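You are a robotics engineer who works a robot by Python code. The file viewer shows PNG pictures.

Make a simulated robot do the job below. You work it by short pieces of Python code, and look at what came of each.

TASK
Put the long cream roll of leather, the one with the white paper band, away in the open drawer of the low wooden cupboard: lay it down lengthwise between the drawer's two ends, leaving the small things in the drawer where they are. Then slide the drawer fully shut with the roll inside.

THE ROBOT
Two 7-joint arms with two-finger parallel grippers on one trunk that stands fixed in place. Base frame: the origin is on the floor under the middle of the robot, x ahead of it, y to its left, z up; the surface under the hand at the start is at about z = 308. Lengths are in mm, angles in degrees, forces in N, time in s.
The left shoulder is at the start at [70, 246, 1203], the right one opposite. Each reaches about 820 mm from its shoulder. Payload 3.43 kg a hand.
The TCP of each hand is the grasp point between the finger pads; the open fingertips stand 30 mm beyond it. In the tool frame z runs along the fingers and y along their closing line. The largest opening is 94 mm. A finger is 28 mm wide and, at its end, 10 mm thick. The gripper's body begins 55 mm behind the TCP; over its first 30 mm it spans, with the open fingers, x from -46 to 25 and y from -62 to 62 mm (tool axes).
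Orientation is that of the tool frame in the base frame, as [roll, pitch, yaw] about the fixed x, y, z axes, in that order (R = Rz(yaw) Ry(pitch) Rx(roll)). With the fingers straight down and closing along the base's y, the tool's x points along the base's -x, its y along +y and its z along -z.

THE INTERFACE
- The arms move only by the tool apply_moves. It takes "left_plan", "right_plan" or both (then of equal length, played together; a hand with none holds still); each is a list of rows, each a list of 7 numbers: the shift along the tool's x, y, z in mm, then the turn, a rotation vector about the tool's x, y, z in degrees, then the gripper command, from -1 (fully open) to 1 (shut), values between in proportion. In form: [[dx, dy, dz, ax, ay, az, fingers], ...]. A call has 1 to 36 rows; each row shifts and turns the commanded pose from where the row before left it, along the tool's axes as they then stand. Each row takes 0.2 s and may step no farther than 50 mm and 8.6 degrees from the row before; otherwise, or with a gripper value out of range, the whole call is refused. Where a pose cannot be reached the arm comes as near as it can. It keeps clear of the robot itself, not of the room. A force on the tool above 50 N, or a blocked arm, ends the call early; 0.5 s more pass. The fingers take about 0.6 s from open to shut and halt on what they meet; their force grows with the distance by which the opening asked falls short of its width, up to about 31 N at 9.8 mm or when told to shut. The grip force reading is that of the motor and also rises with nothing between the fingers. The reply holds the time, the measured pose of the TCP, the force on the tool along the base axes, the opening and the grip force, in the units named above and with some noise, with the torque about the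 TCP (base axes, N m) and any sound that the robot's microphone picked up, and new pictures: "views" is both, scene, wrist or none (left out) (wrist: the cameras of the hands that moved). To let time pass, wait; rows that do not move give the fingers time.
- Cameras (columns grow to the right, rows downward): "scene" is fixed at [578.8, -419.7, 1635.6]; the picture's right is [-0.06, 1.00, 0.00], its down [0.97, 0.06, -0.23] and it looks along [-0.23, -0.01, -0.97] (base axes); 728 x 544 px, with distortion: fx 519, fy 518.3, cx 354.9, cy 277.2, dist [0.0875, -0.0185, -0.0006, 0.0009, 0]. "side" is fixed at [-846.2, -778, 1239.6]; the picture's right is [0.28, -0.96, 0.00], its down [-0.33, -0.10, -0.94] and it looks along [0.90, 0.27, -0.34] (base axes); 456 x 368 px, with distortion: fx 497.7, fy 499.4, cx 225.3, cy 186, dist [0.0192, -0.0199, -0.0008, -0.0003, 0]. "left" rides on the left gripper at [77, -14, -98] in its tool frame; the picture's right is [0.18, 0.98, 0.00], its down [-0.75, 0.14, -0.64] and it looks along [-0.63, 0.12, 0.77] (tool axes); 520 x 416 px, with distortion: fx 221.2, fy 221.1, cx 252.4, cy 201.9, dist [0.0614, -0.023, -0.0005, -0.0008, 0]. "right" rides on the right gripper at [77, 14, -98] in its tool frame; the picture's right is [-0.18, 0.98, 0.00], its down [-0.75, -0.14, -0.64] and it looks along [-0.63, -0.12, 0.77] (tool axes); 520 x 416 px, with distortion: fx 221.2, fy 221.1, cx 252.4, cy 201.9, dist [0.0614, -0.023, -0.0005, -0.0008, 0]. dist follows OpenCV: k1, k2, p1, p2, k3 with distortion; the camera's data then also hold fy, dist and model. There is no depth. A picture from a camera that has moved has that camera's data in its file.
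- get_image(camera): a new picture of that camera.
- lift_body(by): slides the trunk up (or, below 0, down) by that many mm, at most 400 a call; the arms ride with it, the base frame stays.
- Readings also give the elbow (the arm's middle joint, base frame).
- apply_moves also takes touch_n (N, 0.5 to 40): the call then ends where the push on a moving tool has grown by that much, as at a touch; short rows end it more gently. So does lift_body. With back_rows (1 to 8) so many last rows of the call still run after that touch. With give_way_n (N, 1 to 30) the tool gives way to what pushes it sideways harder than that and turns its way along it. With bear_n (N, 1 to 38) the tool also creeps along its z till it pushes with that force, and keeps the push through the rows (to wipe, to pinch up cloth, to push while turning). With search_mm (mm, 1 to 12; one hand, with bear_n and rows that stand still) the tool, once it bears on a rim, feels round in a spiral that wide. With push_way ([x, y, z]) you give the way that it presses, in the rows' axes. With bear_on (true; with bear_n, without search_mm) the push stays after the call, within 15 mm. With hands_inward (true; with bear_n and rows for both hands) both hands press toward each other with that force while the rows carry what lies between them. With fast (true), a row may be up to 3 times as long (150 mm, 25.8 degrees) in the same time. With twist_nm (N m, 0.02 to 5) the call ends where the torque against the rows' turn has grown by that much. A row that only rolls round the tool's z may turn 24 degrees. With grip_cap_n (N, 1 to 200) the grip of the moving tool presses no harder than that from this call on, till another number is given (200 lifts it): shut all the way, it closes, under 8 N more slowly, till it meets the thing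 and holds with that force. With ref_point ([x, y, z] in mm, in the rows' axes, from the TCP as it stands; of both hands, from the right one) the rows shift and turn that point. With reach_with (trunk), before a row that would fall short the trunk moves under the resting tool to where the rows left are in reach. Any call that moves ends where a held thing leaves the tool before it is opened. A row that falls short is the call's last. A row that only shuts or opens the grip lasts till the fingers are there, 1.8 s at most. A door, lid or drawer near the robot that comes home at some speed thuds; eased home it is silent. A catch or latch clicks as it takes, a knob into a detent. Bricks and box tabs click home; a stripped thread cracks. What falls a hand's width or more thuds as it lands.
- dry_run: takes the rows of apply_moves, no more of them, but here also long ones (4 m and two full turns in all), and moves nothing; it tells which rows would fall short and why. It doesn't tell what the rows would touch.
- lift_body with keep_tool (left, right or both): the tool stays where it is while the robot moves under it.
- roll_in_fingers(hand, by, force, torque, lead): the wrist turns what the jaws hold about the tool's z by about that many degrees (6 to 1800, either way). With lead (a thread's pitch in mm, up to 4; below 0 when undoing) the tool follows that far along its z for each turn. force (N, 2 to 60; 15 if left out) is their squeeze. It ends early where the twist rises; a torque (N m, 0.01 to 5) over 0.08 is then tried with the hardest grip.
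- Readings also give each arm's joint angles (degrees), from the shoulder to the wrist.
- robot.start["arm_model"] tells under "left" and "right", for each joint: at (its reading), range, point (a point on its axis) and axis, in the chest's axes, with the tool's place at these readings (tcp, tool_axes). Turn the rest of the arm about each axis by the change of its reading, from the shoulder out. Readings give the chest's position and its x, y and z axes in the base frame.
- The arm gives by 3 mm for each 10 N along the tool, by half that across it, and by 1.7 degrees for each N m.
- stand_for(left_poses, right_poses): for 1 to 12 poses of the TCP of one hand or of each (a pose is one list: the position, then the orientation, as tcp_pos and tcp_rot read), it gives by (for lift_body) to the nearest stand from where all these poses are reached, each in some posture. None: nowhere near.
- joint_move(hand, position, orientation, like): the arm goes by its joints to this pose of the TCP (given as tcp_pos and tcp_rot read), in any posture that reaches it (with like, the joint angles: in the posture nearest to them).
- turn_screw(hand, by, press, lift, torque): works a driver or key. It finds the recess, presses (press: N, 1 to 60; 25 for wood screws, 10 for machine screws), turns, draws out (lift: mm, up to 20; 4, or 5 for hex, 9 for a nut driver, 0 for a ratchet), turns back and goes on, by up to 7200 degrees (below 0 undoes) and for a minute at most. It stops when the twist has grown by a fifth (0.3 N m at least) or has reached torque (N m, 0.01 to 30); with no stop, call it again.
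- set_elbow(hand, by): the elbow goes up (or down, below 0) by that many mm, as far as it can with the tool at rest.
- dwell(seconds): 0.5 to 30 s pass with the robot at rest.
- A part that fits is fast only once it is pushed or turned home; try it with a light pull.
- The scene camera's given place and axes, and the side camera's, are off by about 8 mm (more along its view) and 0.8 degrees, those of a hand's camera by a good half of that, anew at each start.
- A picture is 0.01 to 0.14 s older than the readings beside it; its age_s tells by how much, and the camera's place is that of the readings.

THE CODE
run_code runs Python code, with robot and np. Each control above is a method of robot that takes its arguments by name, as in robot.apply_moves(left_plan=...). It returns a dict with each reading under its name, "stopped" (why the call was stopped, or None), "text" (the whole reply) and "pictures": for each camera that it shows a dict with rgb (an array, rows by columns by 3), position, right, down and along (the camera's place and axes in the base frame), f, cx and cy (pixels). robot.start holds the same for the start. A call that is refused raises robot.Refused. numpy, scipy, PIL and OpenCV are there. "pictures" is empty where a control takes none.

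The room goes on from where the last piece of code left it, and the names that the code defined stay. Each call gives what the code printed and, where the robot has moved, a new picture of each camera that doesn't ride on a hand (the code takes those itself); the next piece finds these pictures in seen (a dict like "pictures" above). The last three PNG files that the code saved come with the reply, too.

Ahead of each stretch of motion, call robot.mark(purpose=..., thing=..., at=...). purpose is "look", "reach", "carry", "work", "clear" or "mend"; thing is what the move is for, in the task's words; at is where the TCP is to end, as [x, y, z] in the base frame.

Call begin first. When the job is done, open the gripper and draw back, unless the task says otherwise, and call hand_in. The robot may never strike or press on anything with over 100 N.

Request:
begin()

```text
The code runs in /workdir/runs/start0.
t: 0.0
left_tcp_pos: [550.8, -5.7, 1068.2]
left_tcp_rot: [-180.0, 0.0, 179.9]
left_contact_force: [-0.7, 0.2, 0.3]
left_ft_torque: [0.03, -0.01, -0.02]
left_width: 93.8
left_gripper_force: 0.0
left_joint angles: [129.1, -5.7, 38.9, 70.2, -6.1, -79.0, 64.9]
left_elbow: [308.8, 200.7, 1366.8]
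right_tcp_pos: [185.7, -594.9, 994.4]
right_tcp_rot: [-180.0, 0.0, -180.0]
right_contact_force: [0.7, 0.7, 0.2]
right_ft_torque: [-0.03, 0.01, 0.01]
right_width: 94.1
right_gripper_force: 0.0
right_joint angles: [122.7, 10.6, -76.6, 119.6, -130.8, 69.2, 40.8]
right_elbow: [310.9, -326.7, 1347.9]
trunk travel left (down, up): [-783.0, 57.0]
chest position: [0.9, -0.4, 1203.5]
chest axes: [[1.0, -0.0002, -0.0001], [0.0002, 1.0, 0.0002], [0.0001, -0.0002, 1.0]]
at 0 s; pictures: scene, side
```

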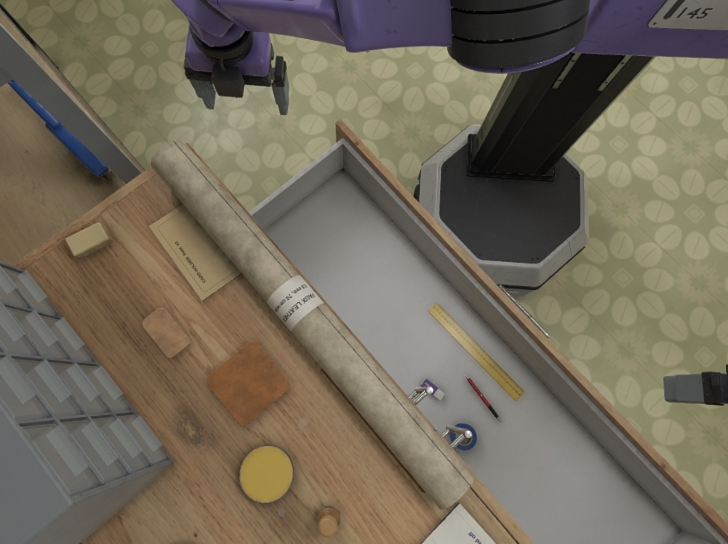

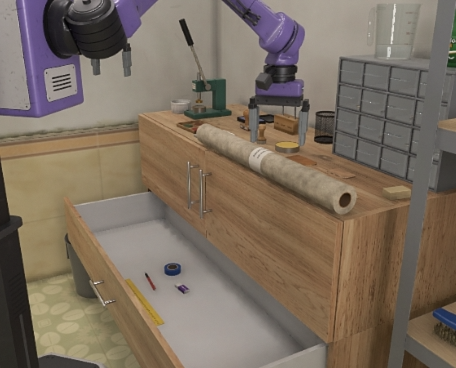

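```python
from PIL import Image
import cv2, json
S=robot.start
print(S.keys())
print(S['arm_model'])
for k,v in S['pictures'].items():
    print(k,{a:b for a,b in v.items() if a!='rgb'})
ims={}
for c in ['scene','side','left','right']:
    r=robot.get_image(camera=c)
    print(r.keys())
    p=r['pictures'][c]; ims[c]=p
    print(c,{a:b for a,b in p.items() if a!='rgb'})
def save(p,name,s=2,box=None):
    im=Image.fromarray(np.asarray(p['rgb']).astype(np.uint8))
    if box: im=im.crop(box)
    im.resize((int(im.width*s),int(im.height*s)),Image.LANCZOS).save(name)
save(ims['scene'],'scene.png',2)
save(ims['side'],'side.png',3)
save(ims['left'],'left.png',2)
save(ims['right'],'right.png',2)
```

```text
dict_keys(['stopped', 'text', 't', 'left_tcp_pos', 'left_tcp_rot', 'left_contact_force', 'left_ft_torque', 'left_width', 'left_gripper_force', 'left_joint angles', 'left_elbow', 'right_tcp_pos', 'right_tcp_rot', 'right_contact_force', 'right_ft_torque', 'right_width', 'right_gripper_force', 'right_joint angles', 'right_elbow', 'trunk travel left (down, up)', 'chest position', 'chest axes', 'pictures', 'arm_model'])
{'left': {'at': [129.1, -5.65, 38.91, 70.22, -6.14, -78.99, 64.94], 'range': [[-66.0, 170.0], [-23.0, 147.0], [-147.0, 147.0], [2.0, 144.0], [-164.0, 164.0], [-164.0, 164.0], [-172.0, 172.0]], 'point': [[69.8, 177.3, 0.0], [69.8, 246.5, 0.0], [136.9, 238.0, 54.6], [306.6, 199.5, 162.7], [396.2, 136.5, 144.7], [550.4, -4.9, 55.4], [550.5, -4.9, 0.4]], 'axis': [[0.0, -1.0, 0.0002], [-0.6307, 0.0002, 0.776], [-0.7722, 0.0984, -0.6277], [0.4557, 0.7742, -0.4392], [-0.6779, 0.6216, 0.3924], [-0.7848, -0.3667, 0.4996], [-0.001, 0.0005, 1.0]], 'slides': [False, False, False, False, False, False, False], 'tcp': [550.6, -5.0, -134.6], 'tool_axes': [[-1.0, -0.0003, -0.001],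 [-0.0003, 1.0, -0.0005], [0.001, -0.0005, -1.0]]}, 'right': {'at': [122.7, 10.62, -76.58, 119.6, -130.79, 69.22, 40.76], 'range': [[-66.0, 170.0], [-23.0, 147.0], [-147.0, 147.0], [2.0, 144.0], [-164.0, 164.0], [-164.0, 164.0], [-172.0, 172.0]], 'point': [[69.8, -176.8, 0.1], [69.8, -246.0, 0.1], [141.7, -262.0, 46.3], [308.5, -327.7, 145.3], [283.4, -425.7, 99.4], [185.5, -594.1, -18.0], [185.5, -594.1, -73.0]], 'axis': [[0.0, -1.0, 0.0002], [0.5404, -0.0002, -0.8414], [0.827, -0.1842, 0.5312], [0.5616, 0.2279, -0.7954], [-0.4306, -0.7403, -0.5162], [0.5655, -0.656, -0.4999], [0.0003, -0.0001, -1.0]], 'slides': [False, False, False, False, False, False, False], 'tcp': [185.5, -594.1, -208.0], 'tool_axes': [[-1.0, 0.0, -0.0003], [0.0, 1.0, -0.0001], [0.0003, -0.0001, -1.0]]}}
scene {'position': array([ 578.8, -419.7, 1635.6]), 'right': array([-0.0639,  0.998 ,  0.    ]), 'down': array([ 0.9715,  0.0622, -0.2288]), 'along': array([-0.2283, -0.0146, -0.9735]), 'f': 519.0, 'cx': 354.9, 'cy': 277.2, 'fy': 518.3, 'dist': array([ 0.0875, -0.0185, -0.0006,  0.0009,  0.    ]), 'model': 'radial', 'age_s': 0.12}
right {'position': array([ 108.2, -580.5, 1092.7]), 'right': array([ 1.842e-01,  9.829e-01, -7.000e-04]), 'down': array([ 0.7537, -0.1409,  0.642 ]), 'along': array([ 0.6309, -0.1188, -0.7667]), 'f': 221.2, 'cx': 252.4, 'cy': 201.9, 'fy': 221.1, 'dist': array([ 0.0614, -0.023 , -0.0005, -0.0008,  0.    ]), 'model': 'radial', 'age_s': 0.137}
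left {'position': array([ 472.8,  -19.7, 1166.8]), 'right': array([-1.842e-01,  9.829e-01,  3.000e-04]), 'down': array([0.7528, 0.1409, 0.6429]), 'along': array([ 0.6319,  0.1187, -0.766 ]), 'f': 221.2, 'cx': 252.4, 'cy': 201.9, 'fy': 221.1, 'dist': array([ 0.0614, -0.023 , -0.0005, -0.0008,  0.    ]), 'model': 'radial', 'age_s': 0.128}
side {'position': array([-846.2, -778. , 1239.6]), 'right': array([ 0.2834, -0.959 ,  0.    ]), 'down': array([-0.3279, -0.0969, -0.9397]), 'along': array([ 0.9012,  0.2664, -0.3419]), 'f': 497.7, 'cx': 225.3, 'cy': 186.0, 'fy': 499.4, 'dist': array([ 0.0192, -0.0199, -0.0008, -0.0003,  0.    ]), 'model': 'radial', 'age_s': 0.111}
dict_keys(['stopped', 'text', 'taken', 'pictures'])
scene {'position': array([ 578.8, -419.7, 1635.6]), 'right': array([-0.0639,  0.998 ,  0.    ]), 'down': array([ 0.9715,  0.0622, -0.2288]), 'along': array([-0.2283, -0.0146, -0.9735]), 'f': 519.0, 'cx': 354.9, 'cy': 277.2, 'fy': 518.3, 'dist': array([ 0.0875, -0.0185, -0.0006,  0.0009,  0.    ]), 'model': 'radial', 'age_s': 0.12}
dict_keys(['stopped', 'text', 'taken', 'pictures'])
side {'position': array([-846.2, -778. , 1239.6]), 'right': array([ 0.2834, -0.959 ,  0.    ]), 'down': array([-0.3279, -0.0969, -0.9397]), 'along': array([ 0.9012,  0.2664, -0.3419]), 'f': 497.7, 'cx': 225.3, 'cy': 186.0, 'fy': 499.4, 'dist': array([ 0.0192, -0.0199, -0.0008, -0.0003,  0.    ]), 'model': 'radial', 'age_s': 0.111}
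dict_keys(['stopped', 'text', 'taken', 'pictures'])
left {'position': array([ 472.8,  -19.7, 1166.8]), 'right': array([-1.842e-01,  9.829e-01,  3.000e-04]), 'down': array([0.7528, 0.1409, 0.6429]), 'along': array([ 0.6319,  0.1187, -0.766 ]), 'f': 221.2, 'cx': 252.4, 'cy': 201.9, 'fy': 221.1, 'dist': array([ 0.0614, -0.023 , -0.0005, -0.0008,  0.    ]), 'model': 'radial', 'age_s': 0.128}
dict_keys(['stopped', 'text', 'taken', 'pictures'])
right {'position': array([ 108.2, -580.5, 1092.7]), 'right': array([ 1.842e-01,  9.829e-01, -7.000e-04]), 'down': array([ 0.7537, -0.1409,  0.642 ]), 'along': array([ 0.6309, -0.1188, -0.7667]), 'f': 221.2, 'cx': 252.4, 'cy': 201.9, 'fy': 221.1, 'dist': array([ 0.0614, -0.023 , -0.0005, -0.0008,  0.    ]), 'model': 'radial', 'age_s': 0.137}
at 0 s; pictures: side.png, left.png, right.png
```

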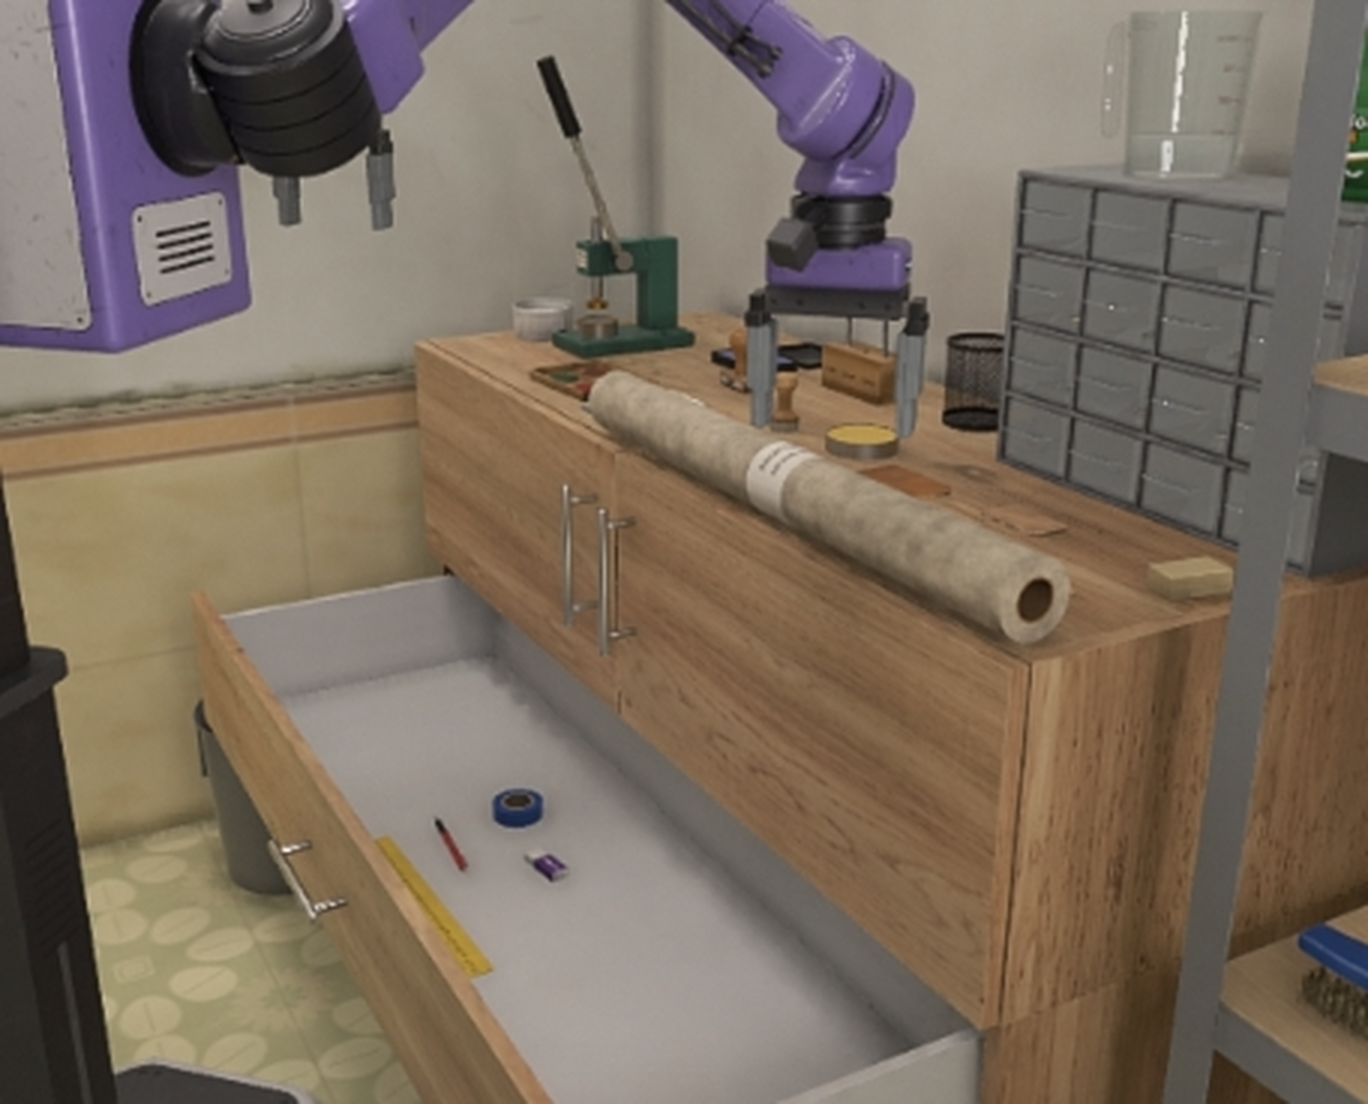

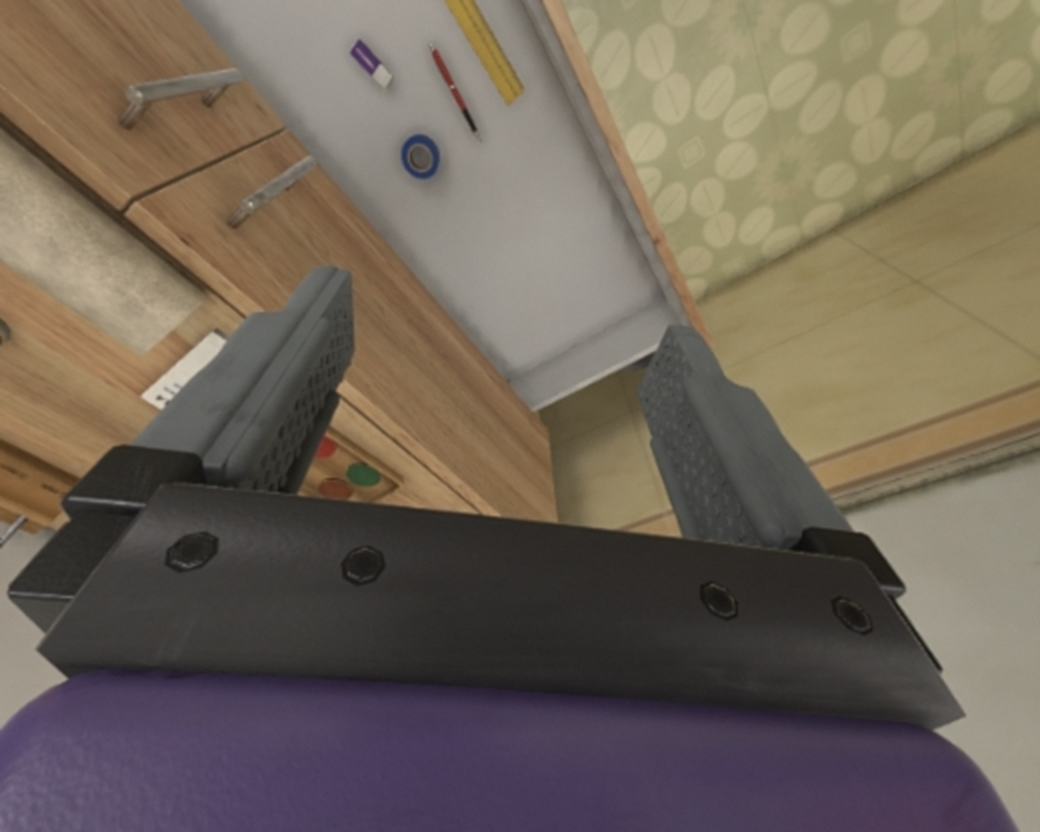

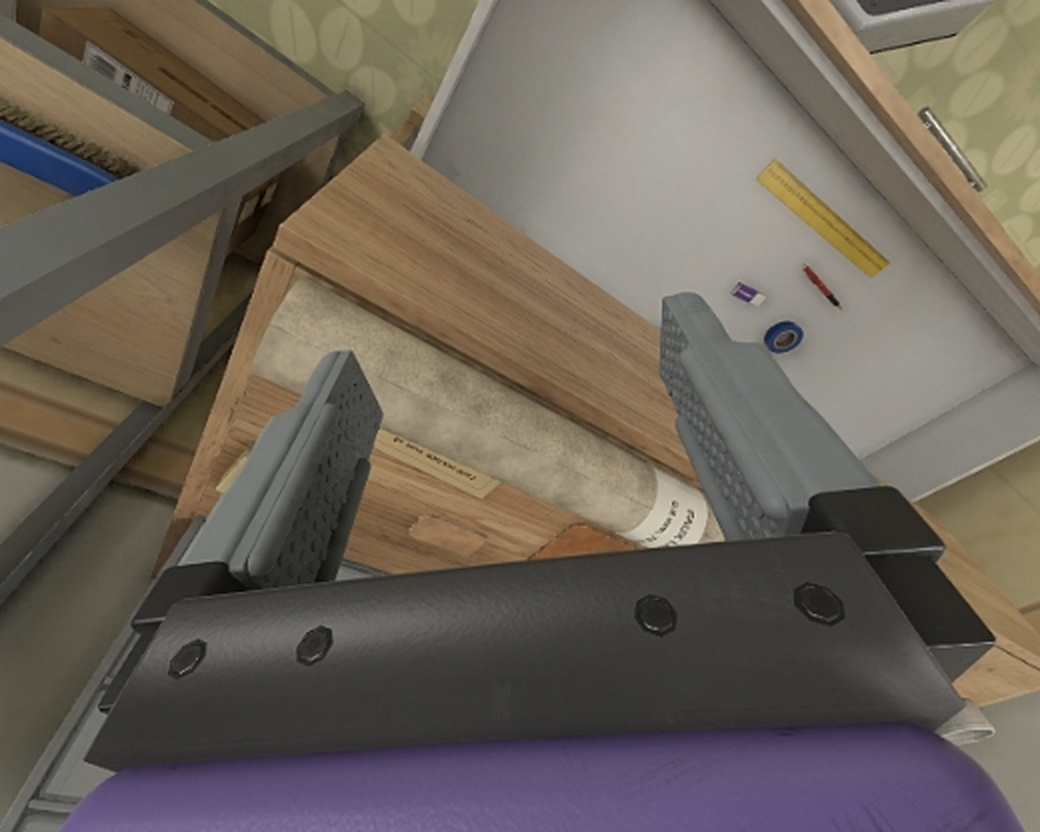

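View /workdir/runs/start0/scene.png

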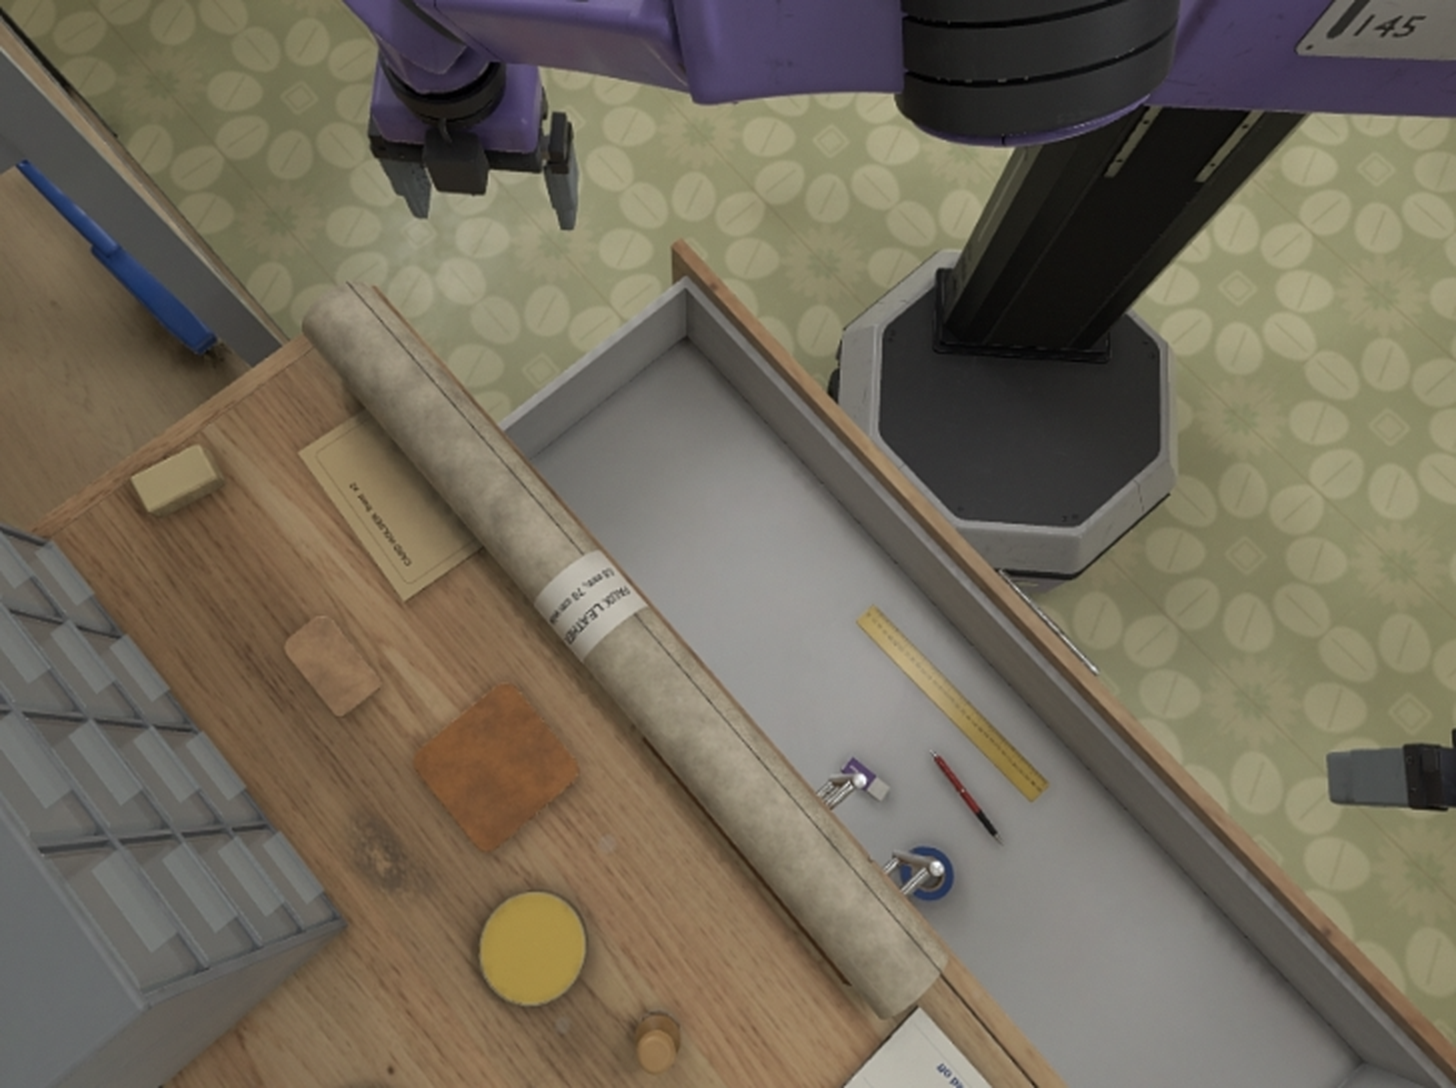

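```python
def KD(p): return np.array([[p['f'],0,p['cx']],[0,p['fy'],p['cy']],[0,0,1.]]), np.array(p['dist'],float)
def Rc(p): return np.array([p['right'],p['down'],p['along']],float)
def ray(p,uv):
    K,D=KD(p); n=cv2.undistortPointsIter(np.array([[uv]],float),K,D,None,None,(3,100,1e-9))[0,0]
    d=Rc(p).T@np.array([n[0],n[1],1]); return np.array(p['position'],float), d/np.linalg.norm(d)
def proj(p,X):
    K,D=KD(p); X=np.atleast_2d(X).astype(float); c=(X-p['position'])@Rc(p).T
    return cv2.projectPoints(c,np.zeros(3),np.zeros(3),K,D)[0][:,0]
def onz(p,uv,z):
    o,d=ray(p,uv); return o+d*(z-o[2])/d[2]
def tri(obs):
    A=np.zeros((3,3));b=np.zeros(3);rs=[]
    for p,uv in obs:
        o,d=ray(p,uv);M=np.eye(3)-np.outer(d,d);A+=M;b+=M@o;rs.append((o,M))
    X=np.linalg.solve(A,b); return X,[round(float(np.linalg.norm(M@(X-o))),1) for o,M in rs]
def px(u,v,s): return ((u+.5)/s-.5,(v+.5)/s-.5)
sc,sd,L0,R0=ims['scene'],ims['side'],ims['left'],ims['right']
F={
'tape':[(sc,px(928,873,2)),(sd,px(518,800,3)),(L0,px(420,157,2)),(R0,px(785,337,2))],
'eraser':[(sc,px(865,779,2)),(sd,px(547,863,3)),(L0,px(371,63,2)),(R0,px(748,294,2))],
'pen_tip_r':[(sc,px(932,751,2)),(sd,px(464,870,3)),(L0,px(431,43,2)),(R0,px(803,263,2))],
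'pen_tip_b':[(sc,px(1000,843,2)),(sd,px(436,818,3)),(L0,px(479,140,2)),(R0,px(842,310,2))],
'top corner':[(sc,px(373,285,2)),(sd,px(1018,660,3)),(R0,px(276,232,2))],
'drawer inner corner far':[(sd,px(221,616,3)),(L0,px(690,338,2))],
'drawer far wall at front':[(sd,px(452,577,3)),(L0,px(535,409,2))],
'handle1 top':[(sc,px(860,780,2)),(sd,px(603,510,3)),(L0,px(133,94,2))],
'handle2 top':[(sc,px(936,868,2)),(sd,px(566,486,3)),(L0,px(243,205,2))],
'drw handle a':[(sc,px(1000,571,2)),(sd,px(313,916,3)),(R0,px(924,110,2))],
'drw handle b':[(sc,px(1097,672,2)),(sd,px(272,842,3)),(R0,px(984,187,2))],
'yellow tin':[(sc,px(532,949,2)),(sd,px(861,434,3))],
}
for k,v in F.items():
    X,e=tri(v); print(k,X.round(1),e)
save(sc,'a.png',4,(130,120,400,340))
save(sc,'b.png',4,(300,300,600,544))
save(sd,'c.png',6,(180,105,400,250))
```

```text
tape [ 654.  -137.7  337.8] [20.8, 6.0, 12.9, 6.8]
eraser [ 550.8 -215.2  325.1] [18.9, 6.3, 10.6, 9.4]
pen_tip_r [ 510.7 -130.9  323.3] [20.9, 7.5, 11.7, 8.1]
pen_tip_b [614.7 -46.5 324.9] [23.8, 8.4, 12.9, 13.3]
top corner [ 171.2 -735.7  808.6] [5.1, 5.6, 7.4]
drawer inner corner far [848.  399.5 442.3] [4.8, 4.8]
drawer far wall at front [1077.1  152.1  441.7] [7.6, 7.6]
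handle1 top [ 560.3 -288.3  751.9] [10.3, 6.6, 7.7]
handle2 top [ 625.3 -223.8  753.1] [12.1, 7.4, 8.8]
drw handle a [286.6 -74.4 396.6] [11.6, 10.5, 9.3]
drw handle b [400.7  39.2 398.2] [13.1, 11.2, 11.0]
yellow tin [ 690.2 -536.   821. ] [7.2, 7.2]
at 0 s; pictures: a.png, b.png, c.png
```

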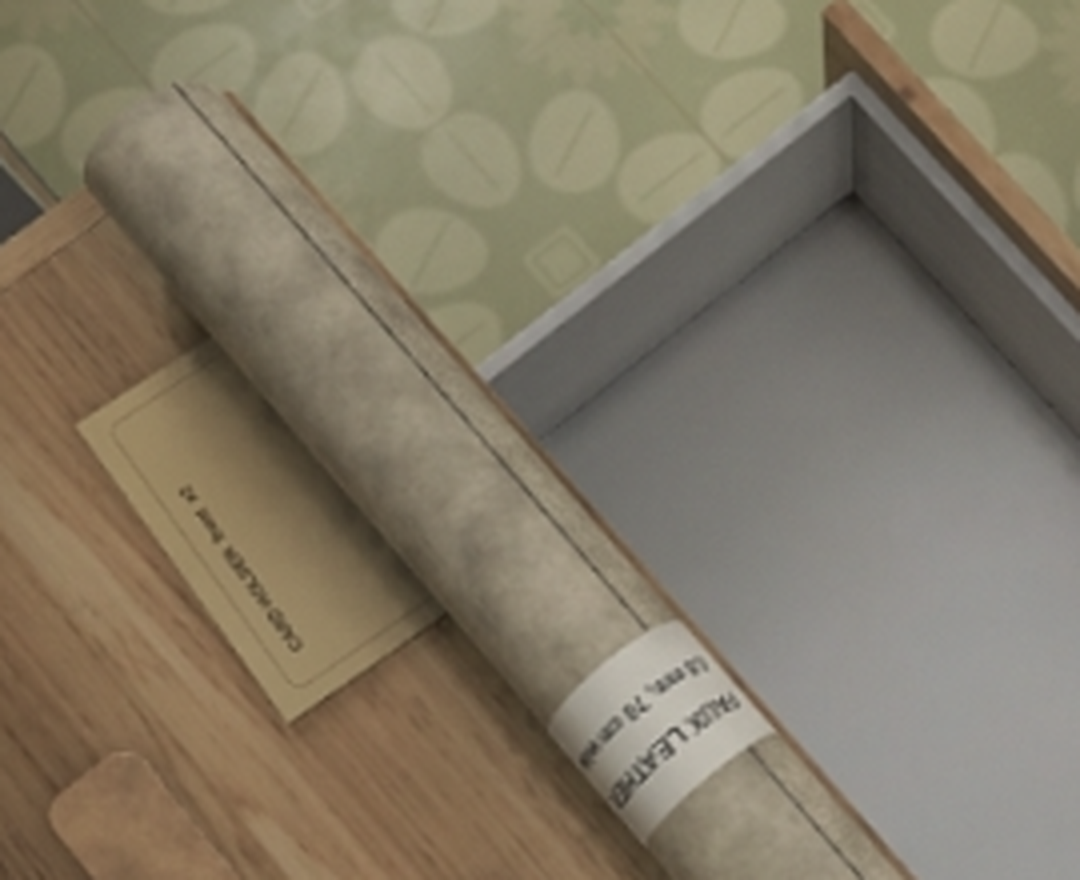

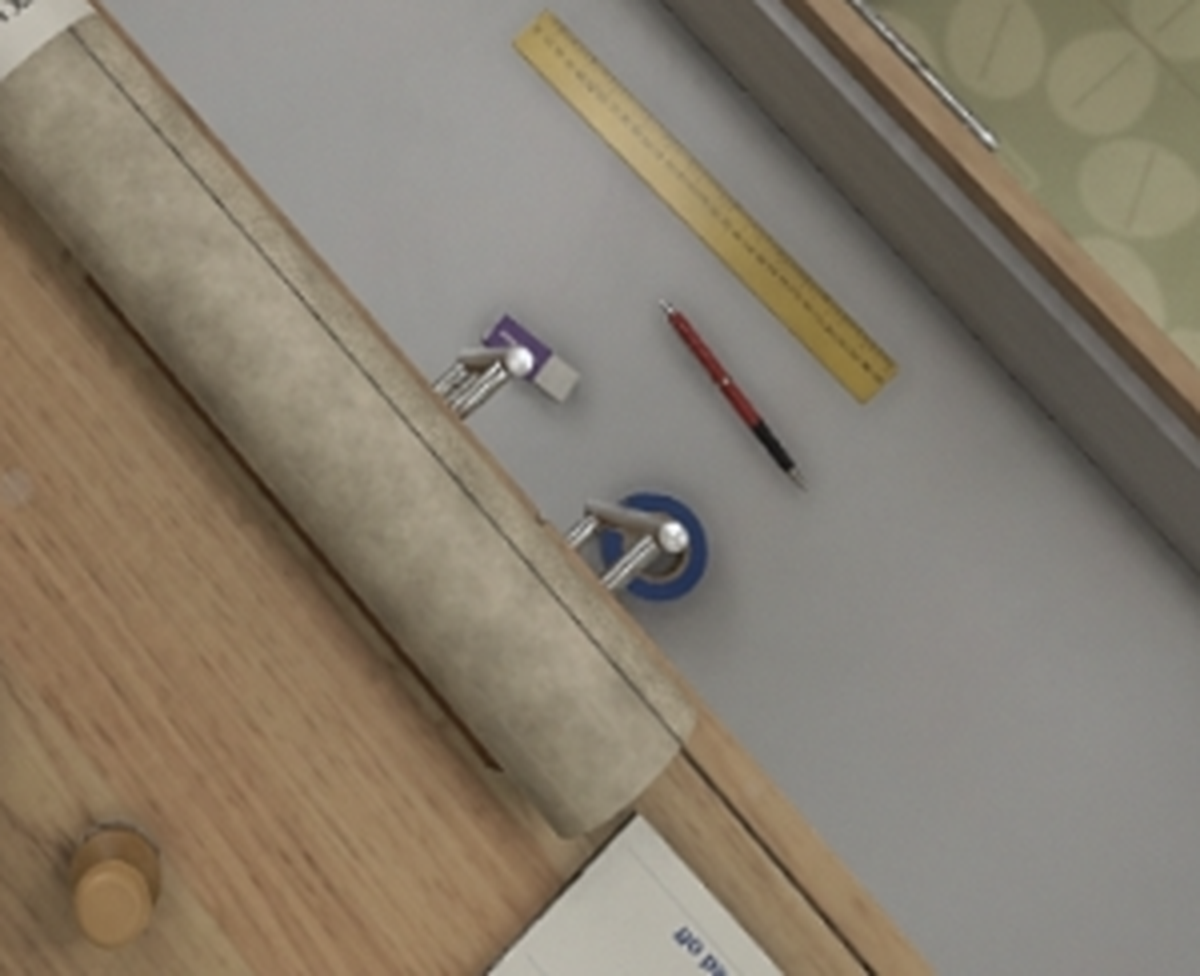

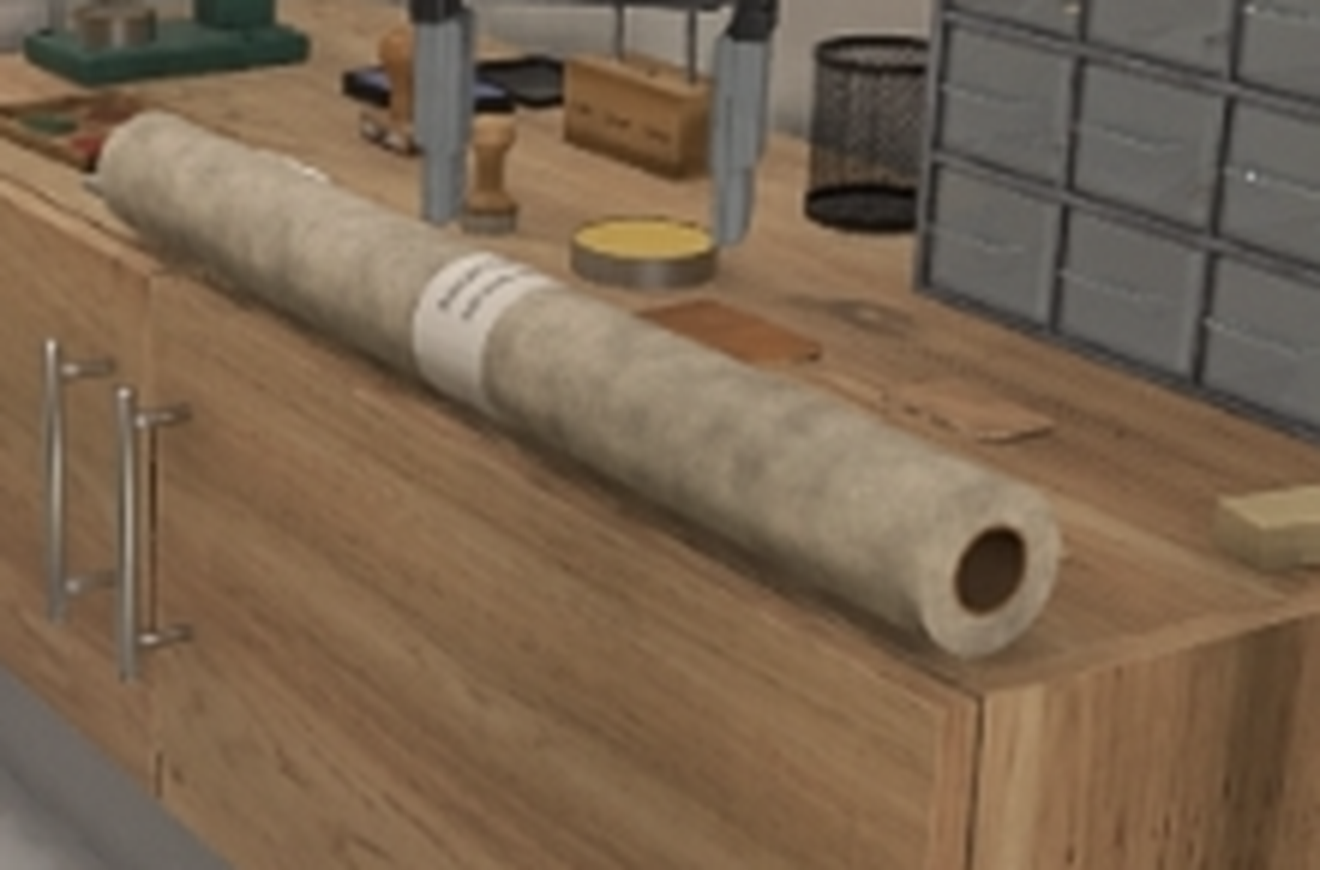

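```python
from PIL import ImageDraw
def crops(items,name,half=20,s=8,cols=4):
    n=len(items); rows=(n+cols-1)//cols; W=2*half*s
    out=Image.new('RGB',(cols*W,rows*W))
    for i,(lab,p,uv) in enumerate(items):
        u,v=uv
        M=np.array([[s,0,W/2-s*u],[0,s,W/2-s*v]],float)
        a=cv2.warpAffine(np.asarray(p['rgb']).astype(np.uint8),M,(W,W),flags=cv2.INTER_CUBIC)
        im=Image.fromarray(a); d=ImageDraw.Draw(im)
        c=W/2
        for q in [(c-14,c,c-4,c),(c+4,c,c+14,c),(c,c-14,c,c-4),(c,c+4,c,c+14)]: d.line(q,fill=(255,0,0))
        d.text((3,3),f"{lab} {u:.1f},{v:.1f}",fill=(255,255,0)); d.rectangle((0,0,W-1,W-1),outline=(0,0,0))
        out.paste(im,((i%cols)*W,(i//cols)*W))
    out.save(name)
tips={'R-':[185.7,-594.9-52,964.4],'R+':[185.7,-594.9+52,964.4],'L-':[550.8,-5.7-52,1038.2],'L+':[550.8,-5.7+52,1038.2]}
it=[]
for k,X in tips.items():
    for n,p in [('sc',sc),('sd',sd)]:
        it.append((k+n,p,proj(p,X)[0]))
for k in ['R-','R+']: it.append((k+'R',R0,proj(R0,tips[k])[0]))
for k in ['L-','L+']: it.append((k+'L',L0,proj(L0,tips[k])[0]))
crops(it,'a.png')
it=[]
nm={id(sc):'sc',id(sd):'sd',id(L0):'L',id(R0):'R'}
for k,v in F.items():
    for p,uv in v: it.append((k+' '+nm[id(p)],p,uv))
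crops(it[:16],'b.png',half=16)
crops(it[16:],'c.png',half=16,cols=5)
```

```text
at 0 s; pictures: a.png, b.png, c.png
```

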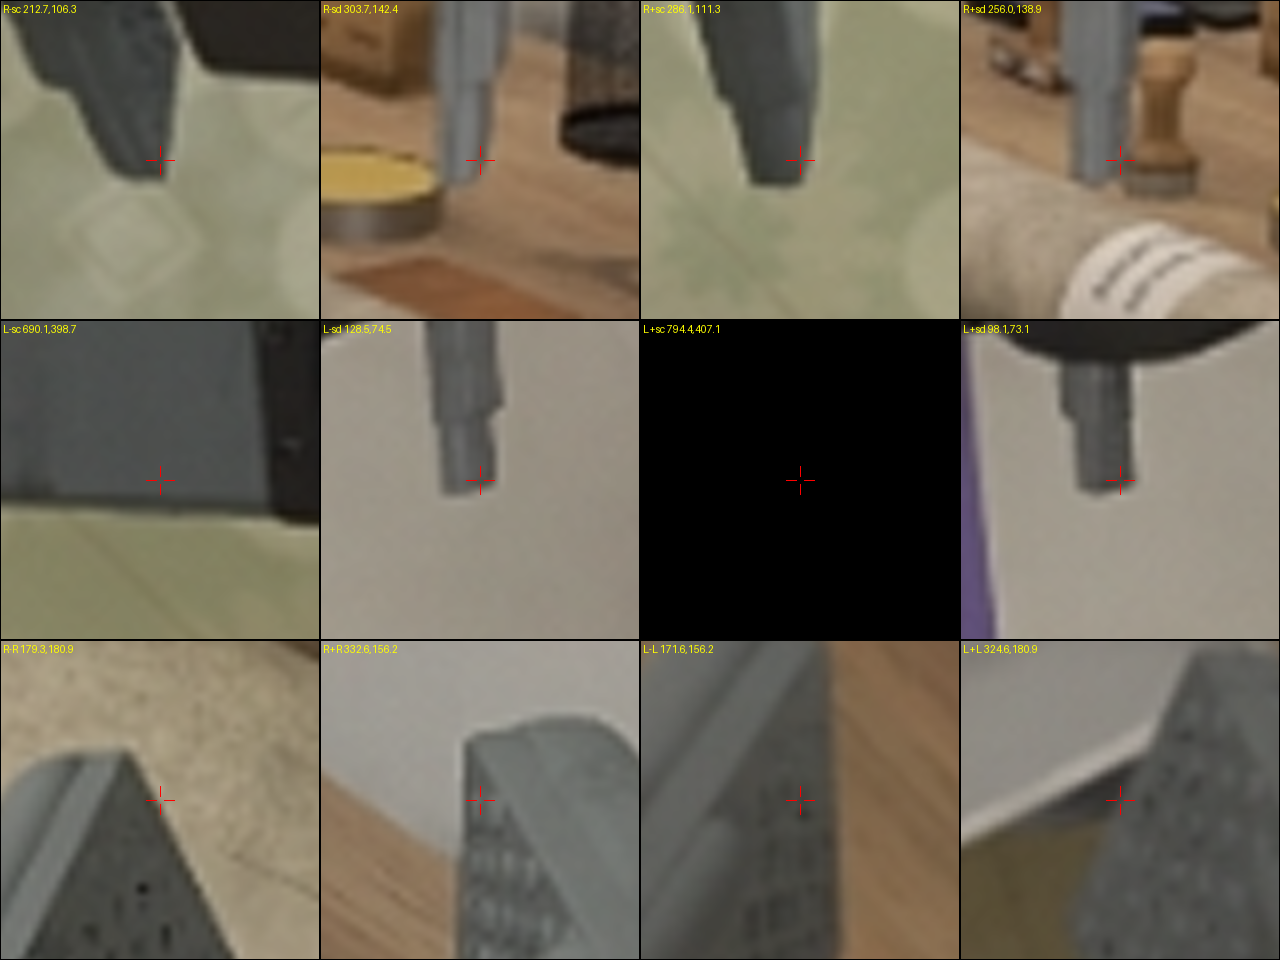

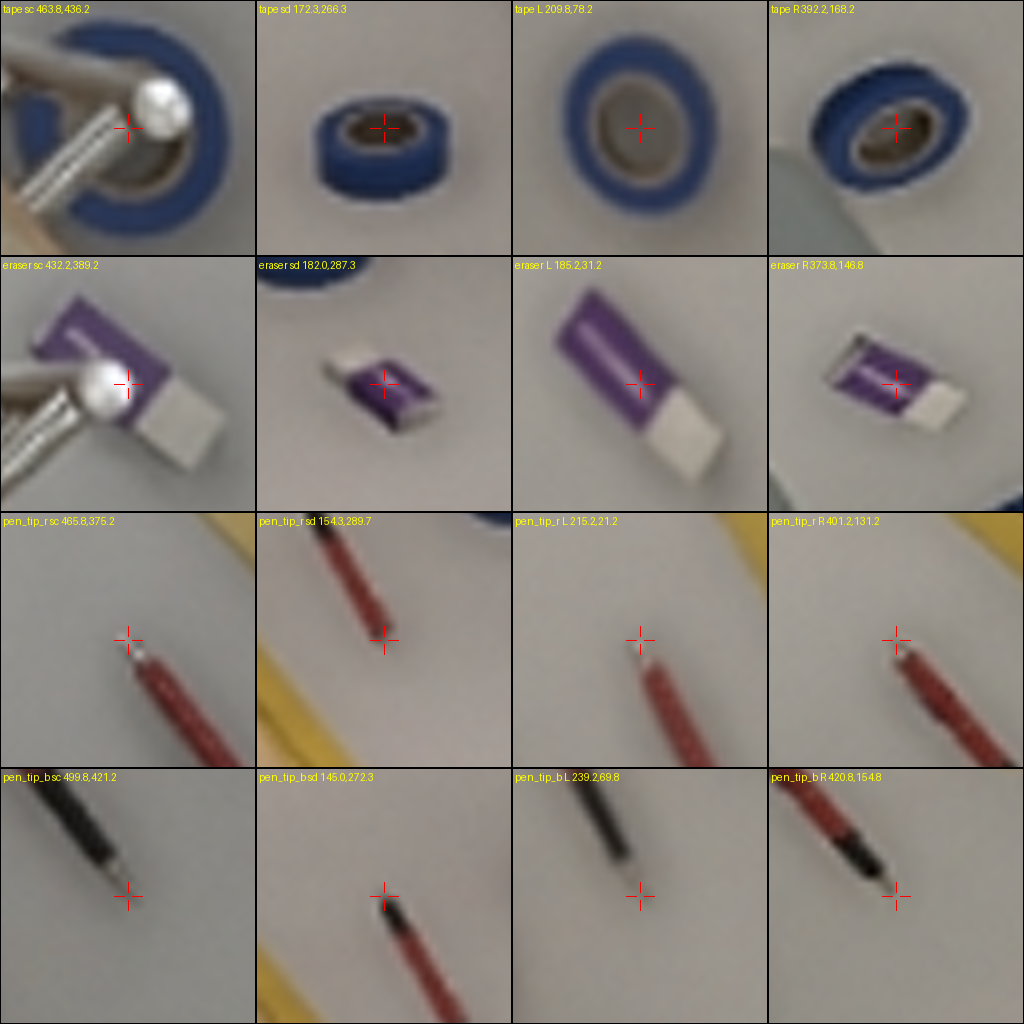

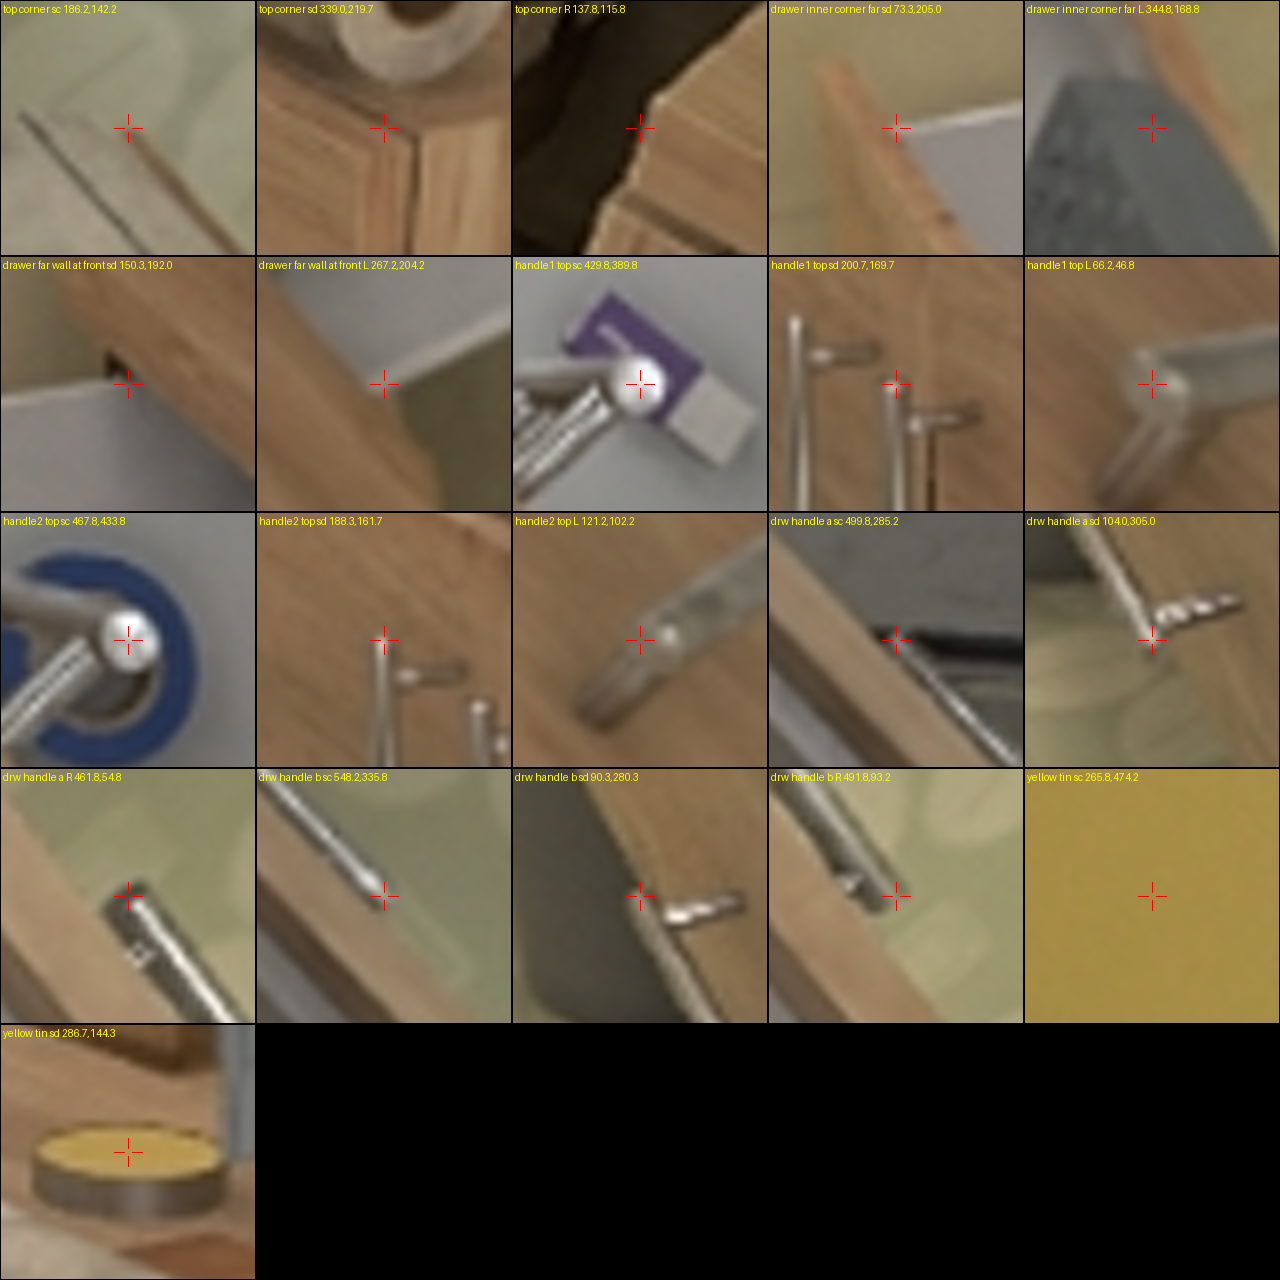

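```python
from scipy.optimize import least_squares
from scipy.spatial.transform import Rotation as Ro
def b4(u,v): return (300+(u+.5)/4-.5,300+(v+.5)/4-.5)
OBS={
'tape':{'sc':(463.3,436.2),'sd':(172.1,266.5),'L':(209.7,78.5),'R':(392.1,169.2)},
'pen_r':{'sc':(465.8,375.2),'sd':(154.6,290.2),'L':(215.2,21.6),'R':(401.2,131.6)},
'pen_b':{'sc':(497.3,417.0),'sd':(145.2,272.6),'L':(237.0,65.5),'R':(418.4,152.0)},
'er_c':{'sc':(444.4,393.2),'L':(195.6,37.5),'R':(382.5,148.0)},
'h1':{'sc':(429.8,389.8),'sd':(200.5,169.6)},
'h2':{'sc':(467.9,433.8),'sd':(188.1,161.6)},
'dha':{'sd':(104.2,305.6),'R':(461.3,54.6),'sc':(499.0,285.3)},
'dhb':{'sd':(90.3,280.3),'R':(490.3,94.0),'sc':(547.7,336.3)},
'tin':{'sc':(265.8,474.2),'sd':(286.7,144.3)},
'ru1':{'sc':b4(546,9),'R':px(775,158,2)},
'ru2':{'sc':b4(513,43),'R':px(756,178,2),'sd':px(493,970,3)},
'ru3':{'sc':b4(899,370),'R':px(889,262,2),'L':px(524,89,2)},
'ru4':{'sc':b4(864,403),'R':px(872,277,2),'L':px(507,105,2),'sd':px(390,837,3)},
'doorcorner':{'sc':(187.0,142.5),'sd':(336.0,222.5),'R':(139.5,112.0)},
}
KN=[('sc',[199.7,-646.9,964.4],(210.2,109.0),1.),('sc',[199.7,-542.9,964.4],(283.0,114.5),1.),
('sc',[536.8,-62.7,1038.2],px(1328,755,2),1.5),('sc',[564.8,-62.7,1038.2],px(1331,803,2),1.5),
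('sd',tips['R-'],(301.1,145.3),.8),('sd',tips['R+'],(253.0,141.8),.8),('sd',tips['L-'],(126.9,76.2),.8),('sd',tips['L+'],(96.3,74.6),.8),
('R',[171.7,-641.9,964.4],(175.3,174.8),2.5),('R',[171.7,-547.9,964.4],(330.8,148.9),2.5),
('L',[536.8,-52.7,1038.2],(174.5,135.5),2.5),('L',[536.8,41.3,1038.2],(334,162.8),2.5)]
C0={'sc':sc,'sd':sd,'L':L0,'R':R0}; cn=list(C0)
def adj(p,x):
    q=dict(p); R=Ro.from_rotvec(np.radians(x[3:6])).as_matrix()@Rc(p)
    q['position']=np.array(p['position'])+Rc(p).T@x[:3]; q['right'],q['down'],q['along']=R; return q
names=[k for k in OBS if k!='doorcorner']
X0=np.array([tri([(C0[c],uv) for c,uv in OBS[k].items()])[0] for k in names])
def res(x,verbose=False):
    C={c:adj(C0[c],x[6*i:6*i+6]) for i,c in enumerate(cn)}; P=x[24:].reshape(-1,3); r=[]
    for i,c in enumerate(cn):
        s=1 if c in('sc','sd') else .55
        r+=list(x[6*i:6*i+6]/(s*np.array([6,6,12,.6,.6,.6])))
    for k,X in zip(names,P):
        for c,uv in OBS[k].items():
            e=proj(C[c],X)[0]-uv; r+=list(e/.6)
            if verbose: print(k,c,e.round(1),X.round(1))
        if k.startswith('ru'): r.append((X[2]-310)/4)
    for c,X,uv,s in KN:
        e=proj(C[c],X)[0]-uv; r+=list(e/s)
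        if verbose: print('known',c,e.round(1))
    return np.array(r)
sol=least_squares(res,np.r_[np.zeros(24),X0.ravel()],loss='soft_l1')
res(sol.x,True); print(sol.x[:24].reshape(4,6).round(2))
CX={c:sol.x[6*i:6*i+6] for i,c in enumerate(cn)}
C={c:adj(C0[c],CX[c]) for c in cn}
print(tri([(C[c],uv) for c,uv in OBS['doorcorner'].items()]))
```

```text
tape sc [0.2 0. ] [ 666.3 -132.9  329.1]
tape sd [-0.1  0.2] [ 666.3 -132.9  329.1]
tape L [-0.3 -0. ] [ 666.3 -132.9  329.1]
tape R [0.  0.1] [ 666.3 -132.9  329.1]
pen_r sc [0.2 0.3] [ 520.9 -126.1  313.8]
pen_r sd [-0.1  0.1] [ 520.9 -126.1  313.8]
pen_r L [-0.2 -0.3] [ 520.9 -126.1  313.8]
pen_r R [0.  0.1] [ 520.9 -126.1  313.8]
pen_b sc [ 0.1 -0. ] [614.9 -48.4 318.1]
pen_b sd [0.3 0.2] [614.9 -48.4 318.1]
pen_b L [ 0.1 -0.1] [614.9 -48.4 318.1]
pen_b R [0.1 0.2] [614.9 -48.4 318.1]
er_c sc [-0.1  0.1] [ 568.7 -180.2  320. ]
er_c L [-0.1  0.1] [ 568.7 -180.2  320. ]
er_c R [ 0.2 -0.3] [ 568.7 -180.2  320. ]
h1 sc [-0.2  0. ] [ 569.7 -282.9  753.6]
h1 sd [-0.4 -0. ] [ 569.7 -282.9  753.6]
h2 sc [-0.  0.] [ 635.2 -217.9  754.6]
h2 sd [-0.1 -0. ] [ 635.2 -217.9  754.6]
dha sd [0.4 0.3] [296.3 -64.4 382.2]
dha R [0.2 0.2] [296.3 -64.4 382.2]
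dha sc [ 0.1 -0.2] [296.3 -64.4 382.2]
dhb sd [0.5 0.1] [414.9  52.9 383.1]
dhb R [ 0.2 -0.1] [414.9  52.9 383.1]
dhb sc [0.1 0.1] [414.9  52.9 383.1]
tin sc [ 0.1 -0. ] [ 710.7 -533.6  819.5]
tin sd [ 0.1 -0. ] [ 710.7 -533.6  819.5]
ru1 sc [0.2 0. ] [ 337.4 -206.7  311.3]
ru1 R [-0.3 -0.1] [ 337.4 -206.7  311.3]
ru2 sc [-0.2  0. ] [ 361.5 -228.2  309.7]
ru2 R [0. 0.] [ 361.5 -228.2  309.7]
ru2 sd [-0.3 -0.1] [ 361.5 -228.2  309.7]
ru3 sc [-0.2 -0.4] [548.9  19.7 310.5]
ru3 R [-0. -0.] [548.9  19.7 310.5]
ru3 L [0.2 0.5] [548.9  19.7 310.5]
ru4 sc [-0.2  0.1] [571.9  -2.3 311.4]
ru4 R [-0.6 -0. ] [571.9  -2.3 311.4]
ru4 L [ 0.3 -0.1] [571.9  -2.3 311.4]
ru4 sd [-0.8 -0.3] [571.9  -2.3 311.4]
known sc [ 0.  -0.3]
known sc [-0.2  0.3]
known sc [-0.  -0.9]
known sc [0.3 0.4]
known sd [-0.4 -0.2]
known sd [ 0.4 -0.4]
known sd [ 0.2 -0.2]
known sd [ 0.4 -0.1]
known R [ 1.  -0.8]
known R [-1.3 -0.8]
known L [ 1.8 -0.2]
known L [-1.3 -0.4]
[[ -0.16   0.18 -17.92   0.81  -0.59   0.62]
 [  2.03  -7.05  -8.32   0.12  -0.17   0.15]
 [ -0.43  -1.39   8.59  -0.05   0.34   0.08]
 [ -0.71  -8.27   5.59   0.04   0.03  -0.17]]
(array([ 173.69988389, -734.51001253,  798.84678012]), [1.6, 1.4, 1.9])
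at 0 s; pictures: none, as the robot has not moved
```

```python
cs,cd,cl,cr=C['sc'],C['sd'],C['L'],C['R']
ang=44.8
U=np.array([np.cos(np.radians(ang)),np.sin(np.radians(ang)),0]); N=np.array([-U[1],U[0],0]); Z=np.array([0,0,1.])
O=np.array([173.7,-734.5,0])
def toC(X): X=np.asarray(X)-O; return np.array([X@U,X@N,X[...,2]]).T
def frC(u,n,z): return O+u*U+n*N+z*Z
P=dict(zip(names,sol.x[24:].reshape(-1,3)))
for k,X in P.items(): print(k,toC(X).round(1))
def ortho(p,z,ur=(-150,1400),nr=(-300,700),s=0.8,plane='z'):
    us=np.arange(ur[0],ur[1],1/s); ns=np.arange(nr[1],nr[0],-1/s)
    UU,NN=np.meshgrid(us,ns)
    if plane=='z': X=O+UU[...,None]*U+NN[...,None]*N+z*Z
    elif plane=='n': X=O+UU[...,None]*U+z*N+NN[...,None]*Z
    else: X=O+z*U+UU[...,None]*N+NN[...,None]*Z
    X=X.reshape(-1,3); c=(X-p['position'])@Rc(p).T
    uv=proj(p,X); uv[(c[:,2]<=0)|(np.hypot(c[:,0],c[:,1])>1.7*c[:,2])]=-100
    uv=uv.reshape(len(ns),len(us),2).astype(np.float32)
    a=cv2.remap(np.asarray(p['rgb']).astype(np.uint8),uv[...,0],uv[...,1],cv2.INTER_CUBIC)
    im=Image.fromarray(a); d=ImageDraw.Draw(im,'RGBA'); st=100 if s<1.5 else 50 if s<3 else 20
    for u in range(int(np.ceil(ur[0]/st))*st,ur[1],st): d.line(((u-ur[0])*s,0,(u-ur[0])*s,im.height),fill=(0,255,255,70)); d.text(((u-ur[0])*s+2,2),str(u),fill=(255,255,0))
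    for n in range(int(np.ceil(nr[0]/st))*st,nr[1],st): d.line((0,(nr[1]-n)*s,im.width,(nr[1]-n)*s),fill=(0,255,255,70)); d.text((2,(nr[1]-n)*s),str(n),fill=(255,255,0))
    return im
ortho(cs,309).save('a.png'); ortho(cs,800,(-100,850),(-300,200),1.49).save('b.png'); ortho(cd,0,(-100,1400),(200,950),.9,'n').save('c.png')
print(toC([0,0,0]), toC([70,246,1203]),toC([70,-246,1203]))
```

```text
tape [773.4  79.8 329.1]
pen_r [675.1 187.1 313.8]
pen_b [796.5 175.9 318.1]
er_c [670.9 114.9 320. ]
h1 [599.2  41.4 753.6]
h2 [691.4  41.4 754.6]
dha [559.2 389.1 382.2]
dhb [726.  388.8 383.1]
tin [ 522.6 -235.8  819.5]
ru1 [488.1 259.1 311.3]
ru2 [490.  226.9 309.7]
ru3 [797.7 270.8 310.5]
ru4 [798.4 239.  311.4]
[394.30139028 643.57466826   0.        ] [ 617.31135749  768.80467475 1203.        ] [ 270.63132619  419.69587237 1203.        ]
at 0 s; pictures: a.png, b.png, c.png
```

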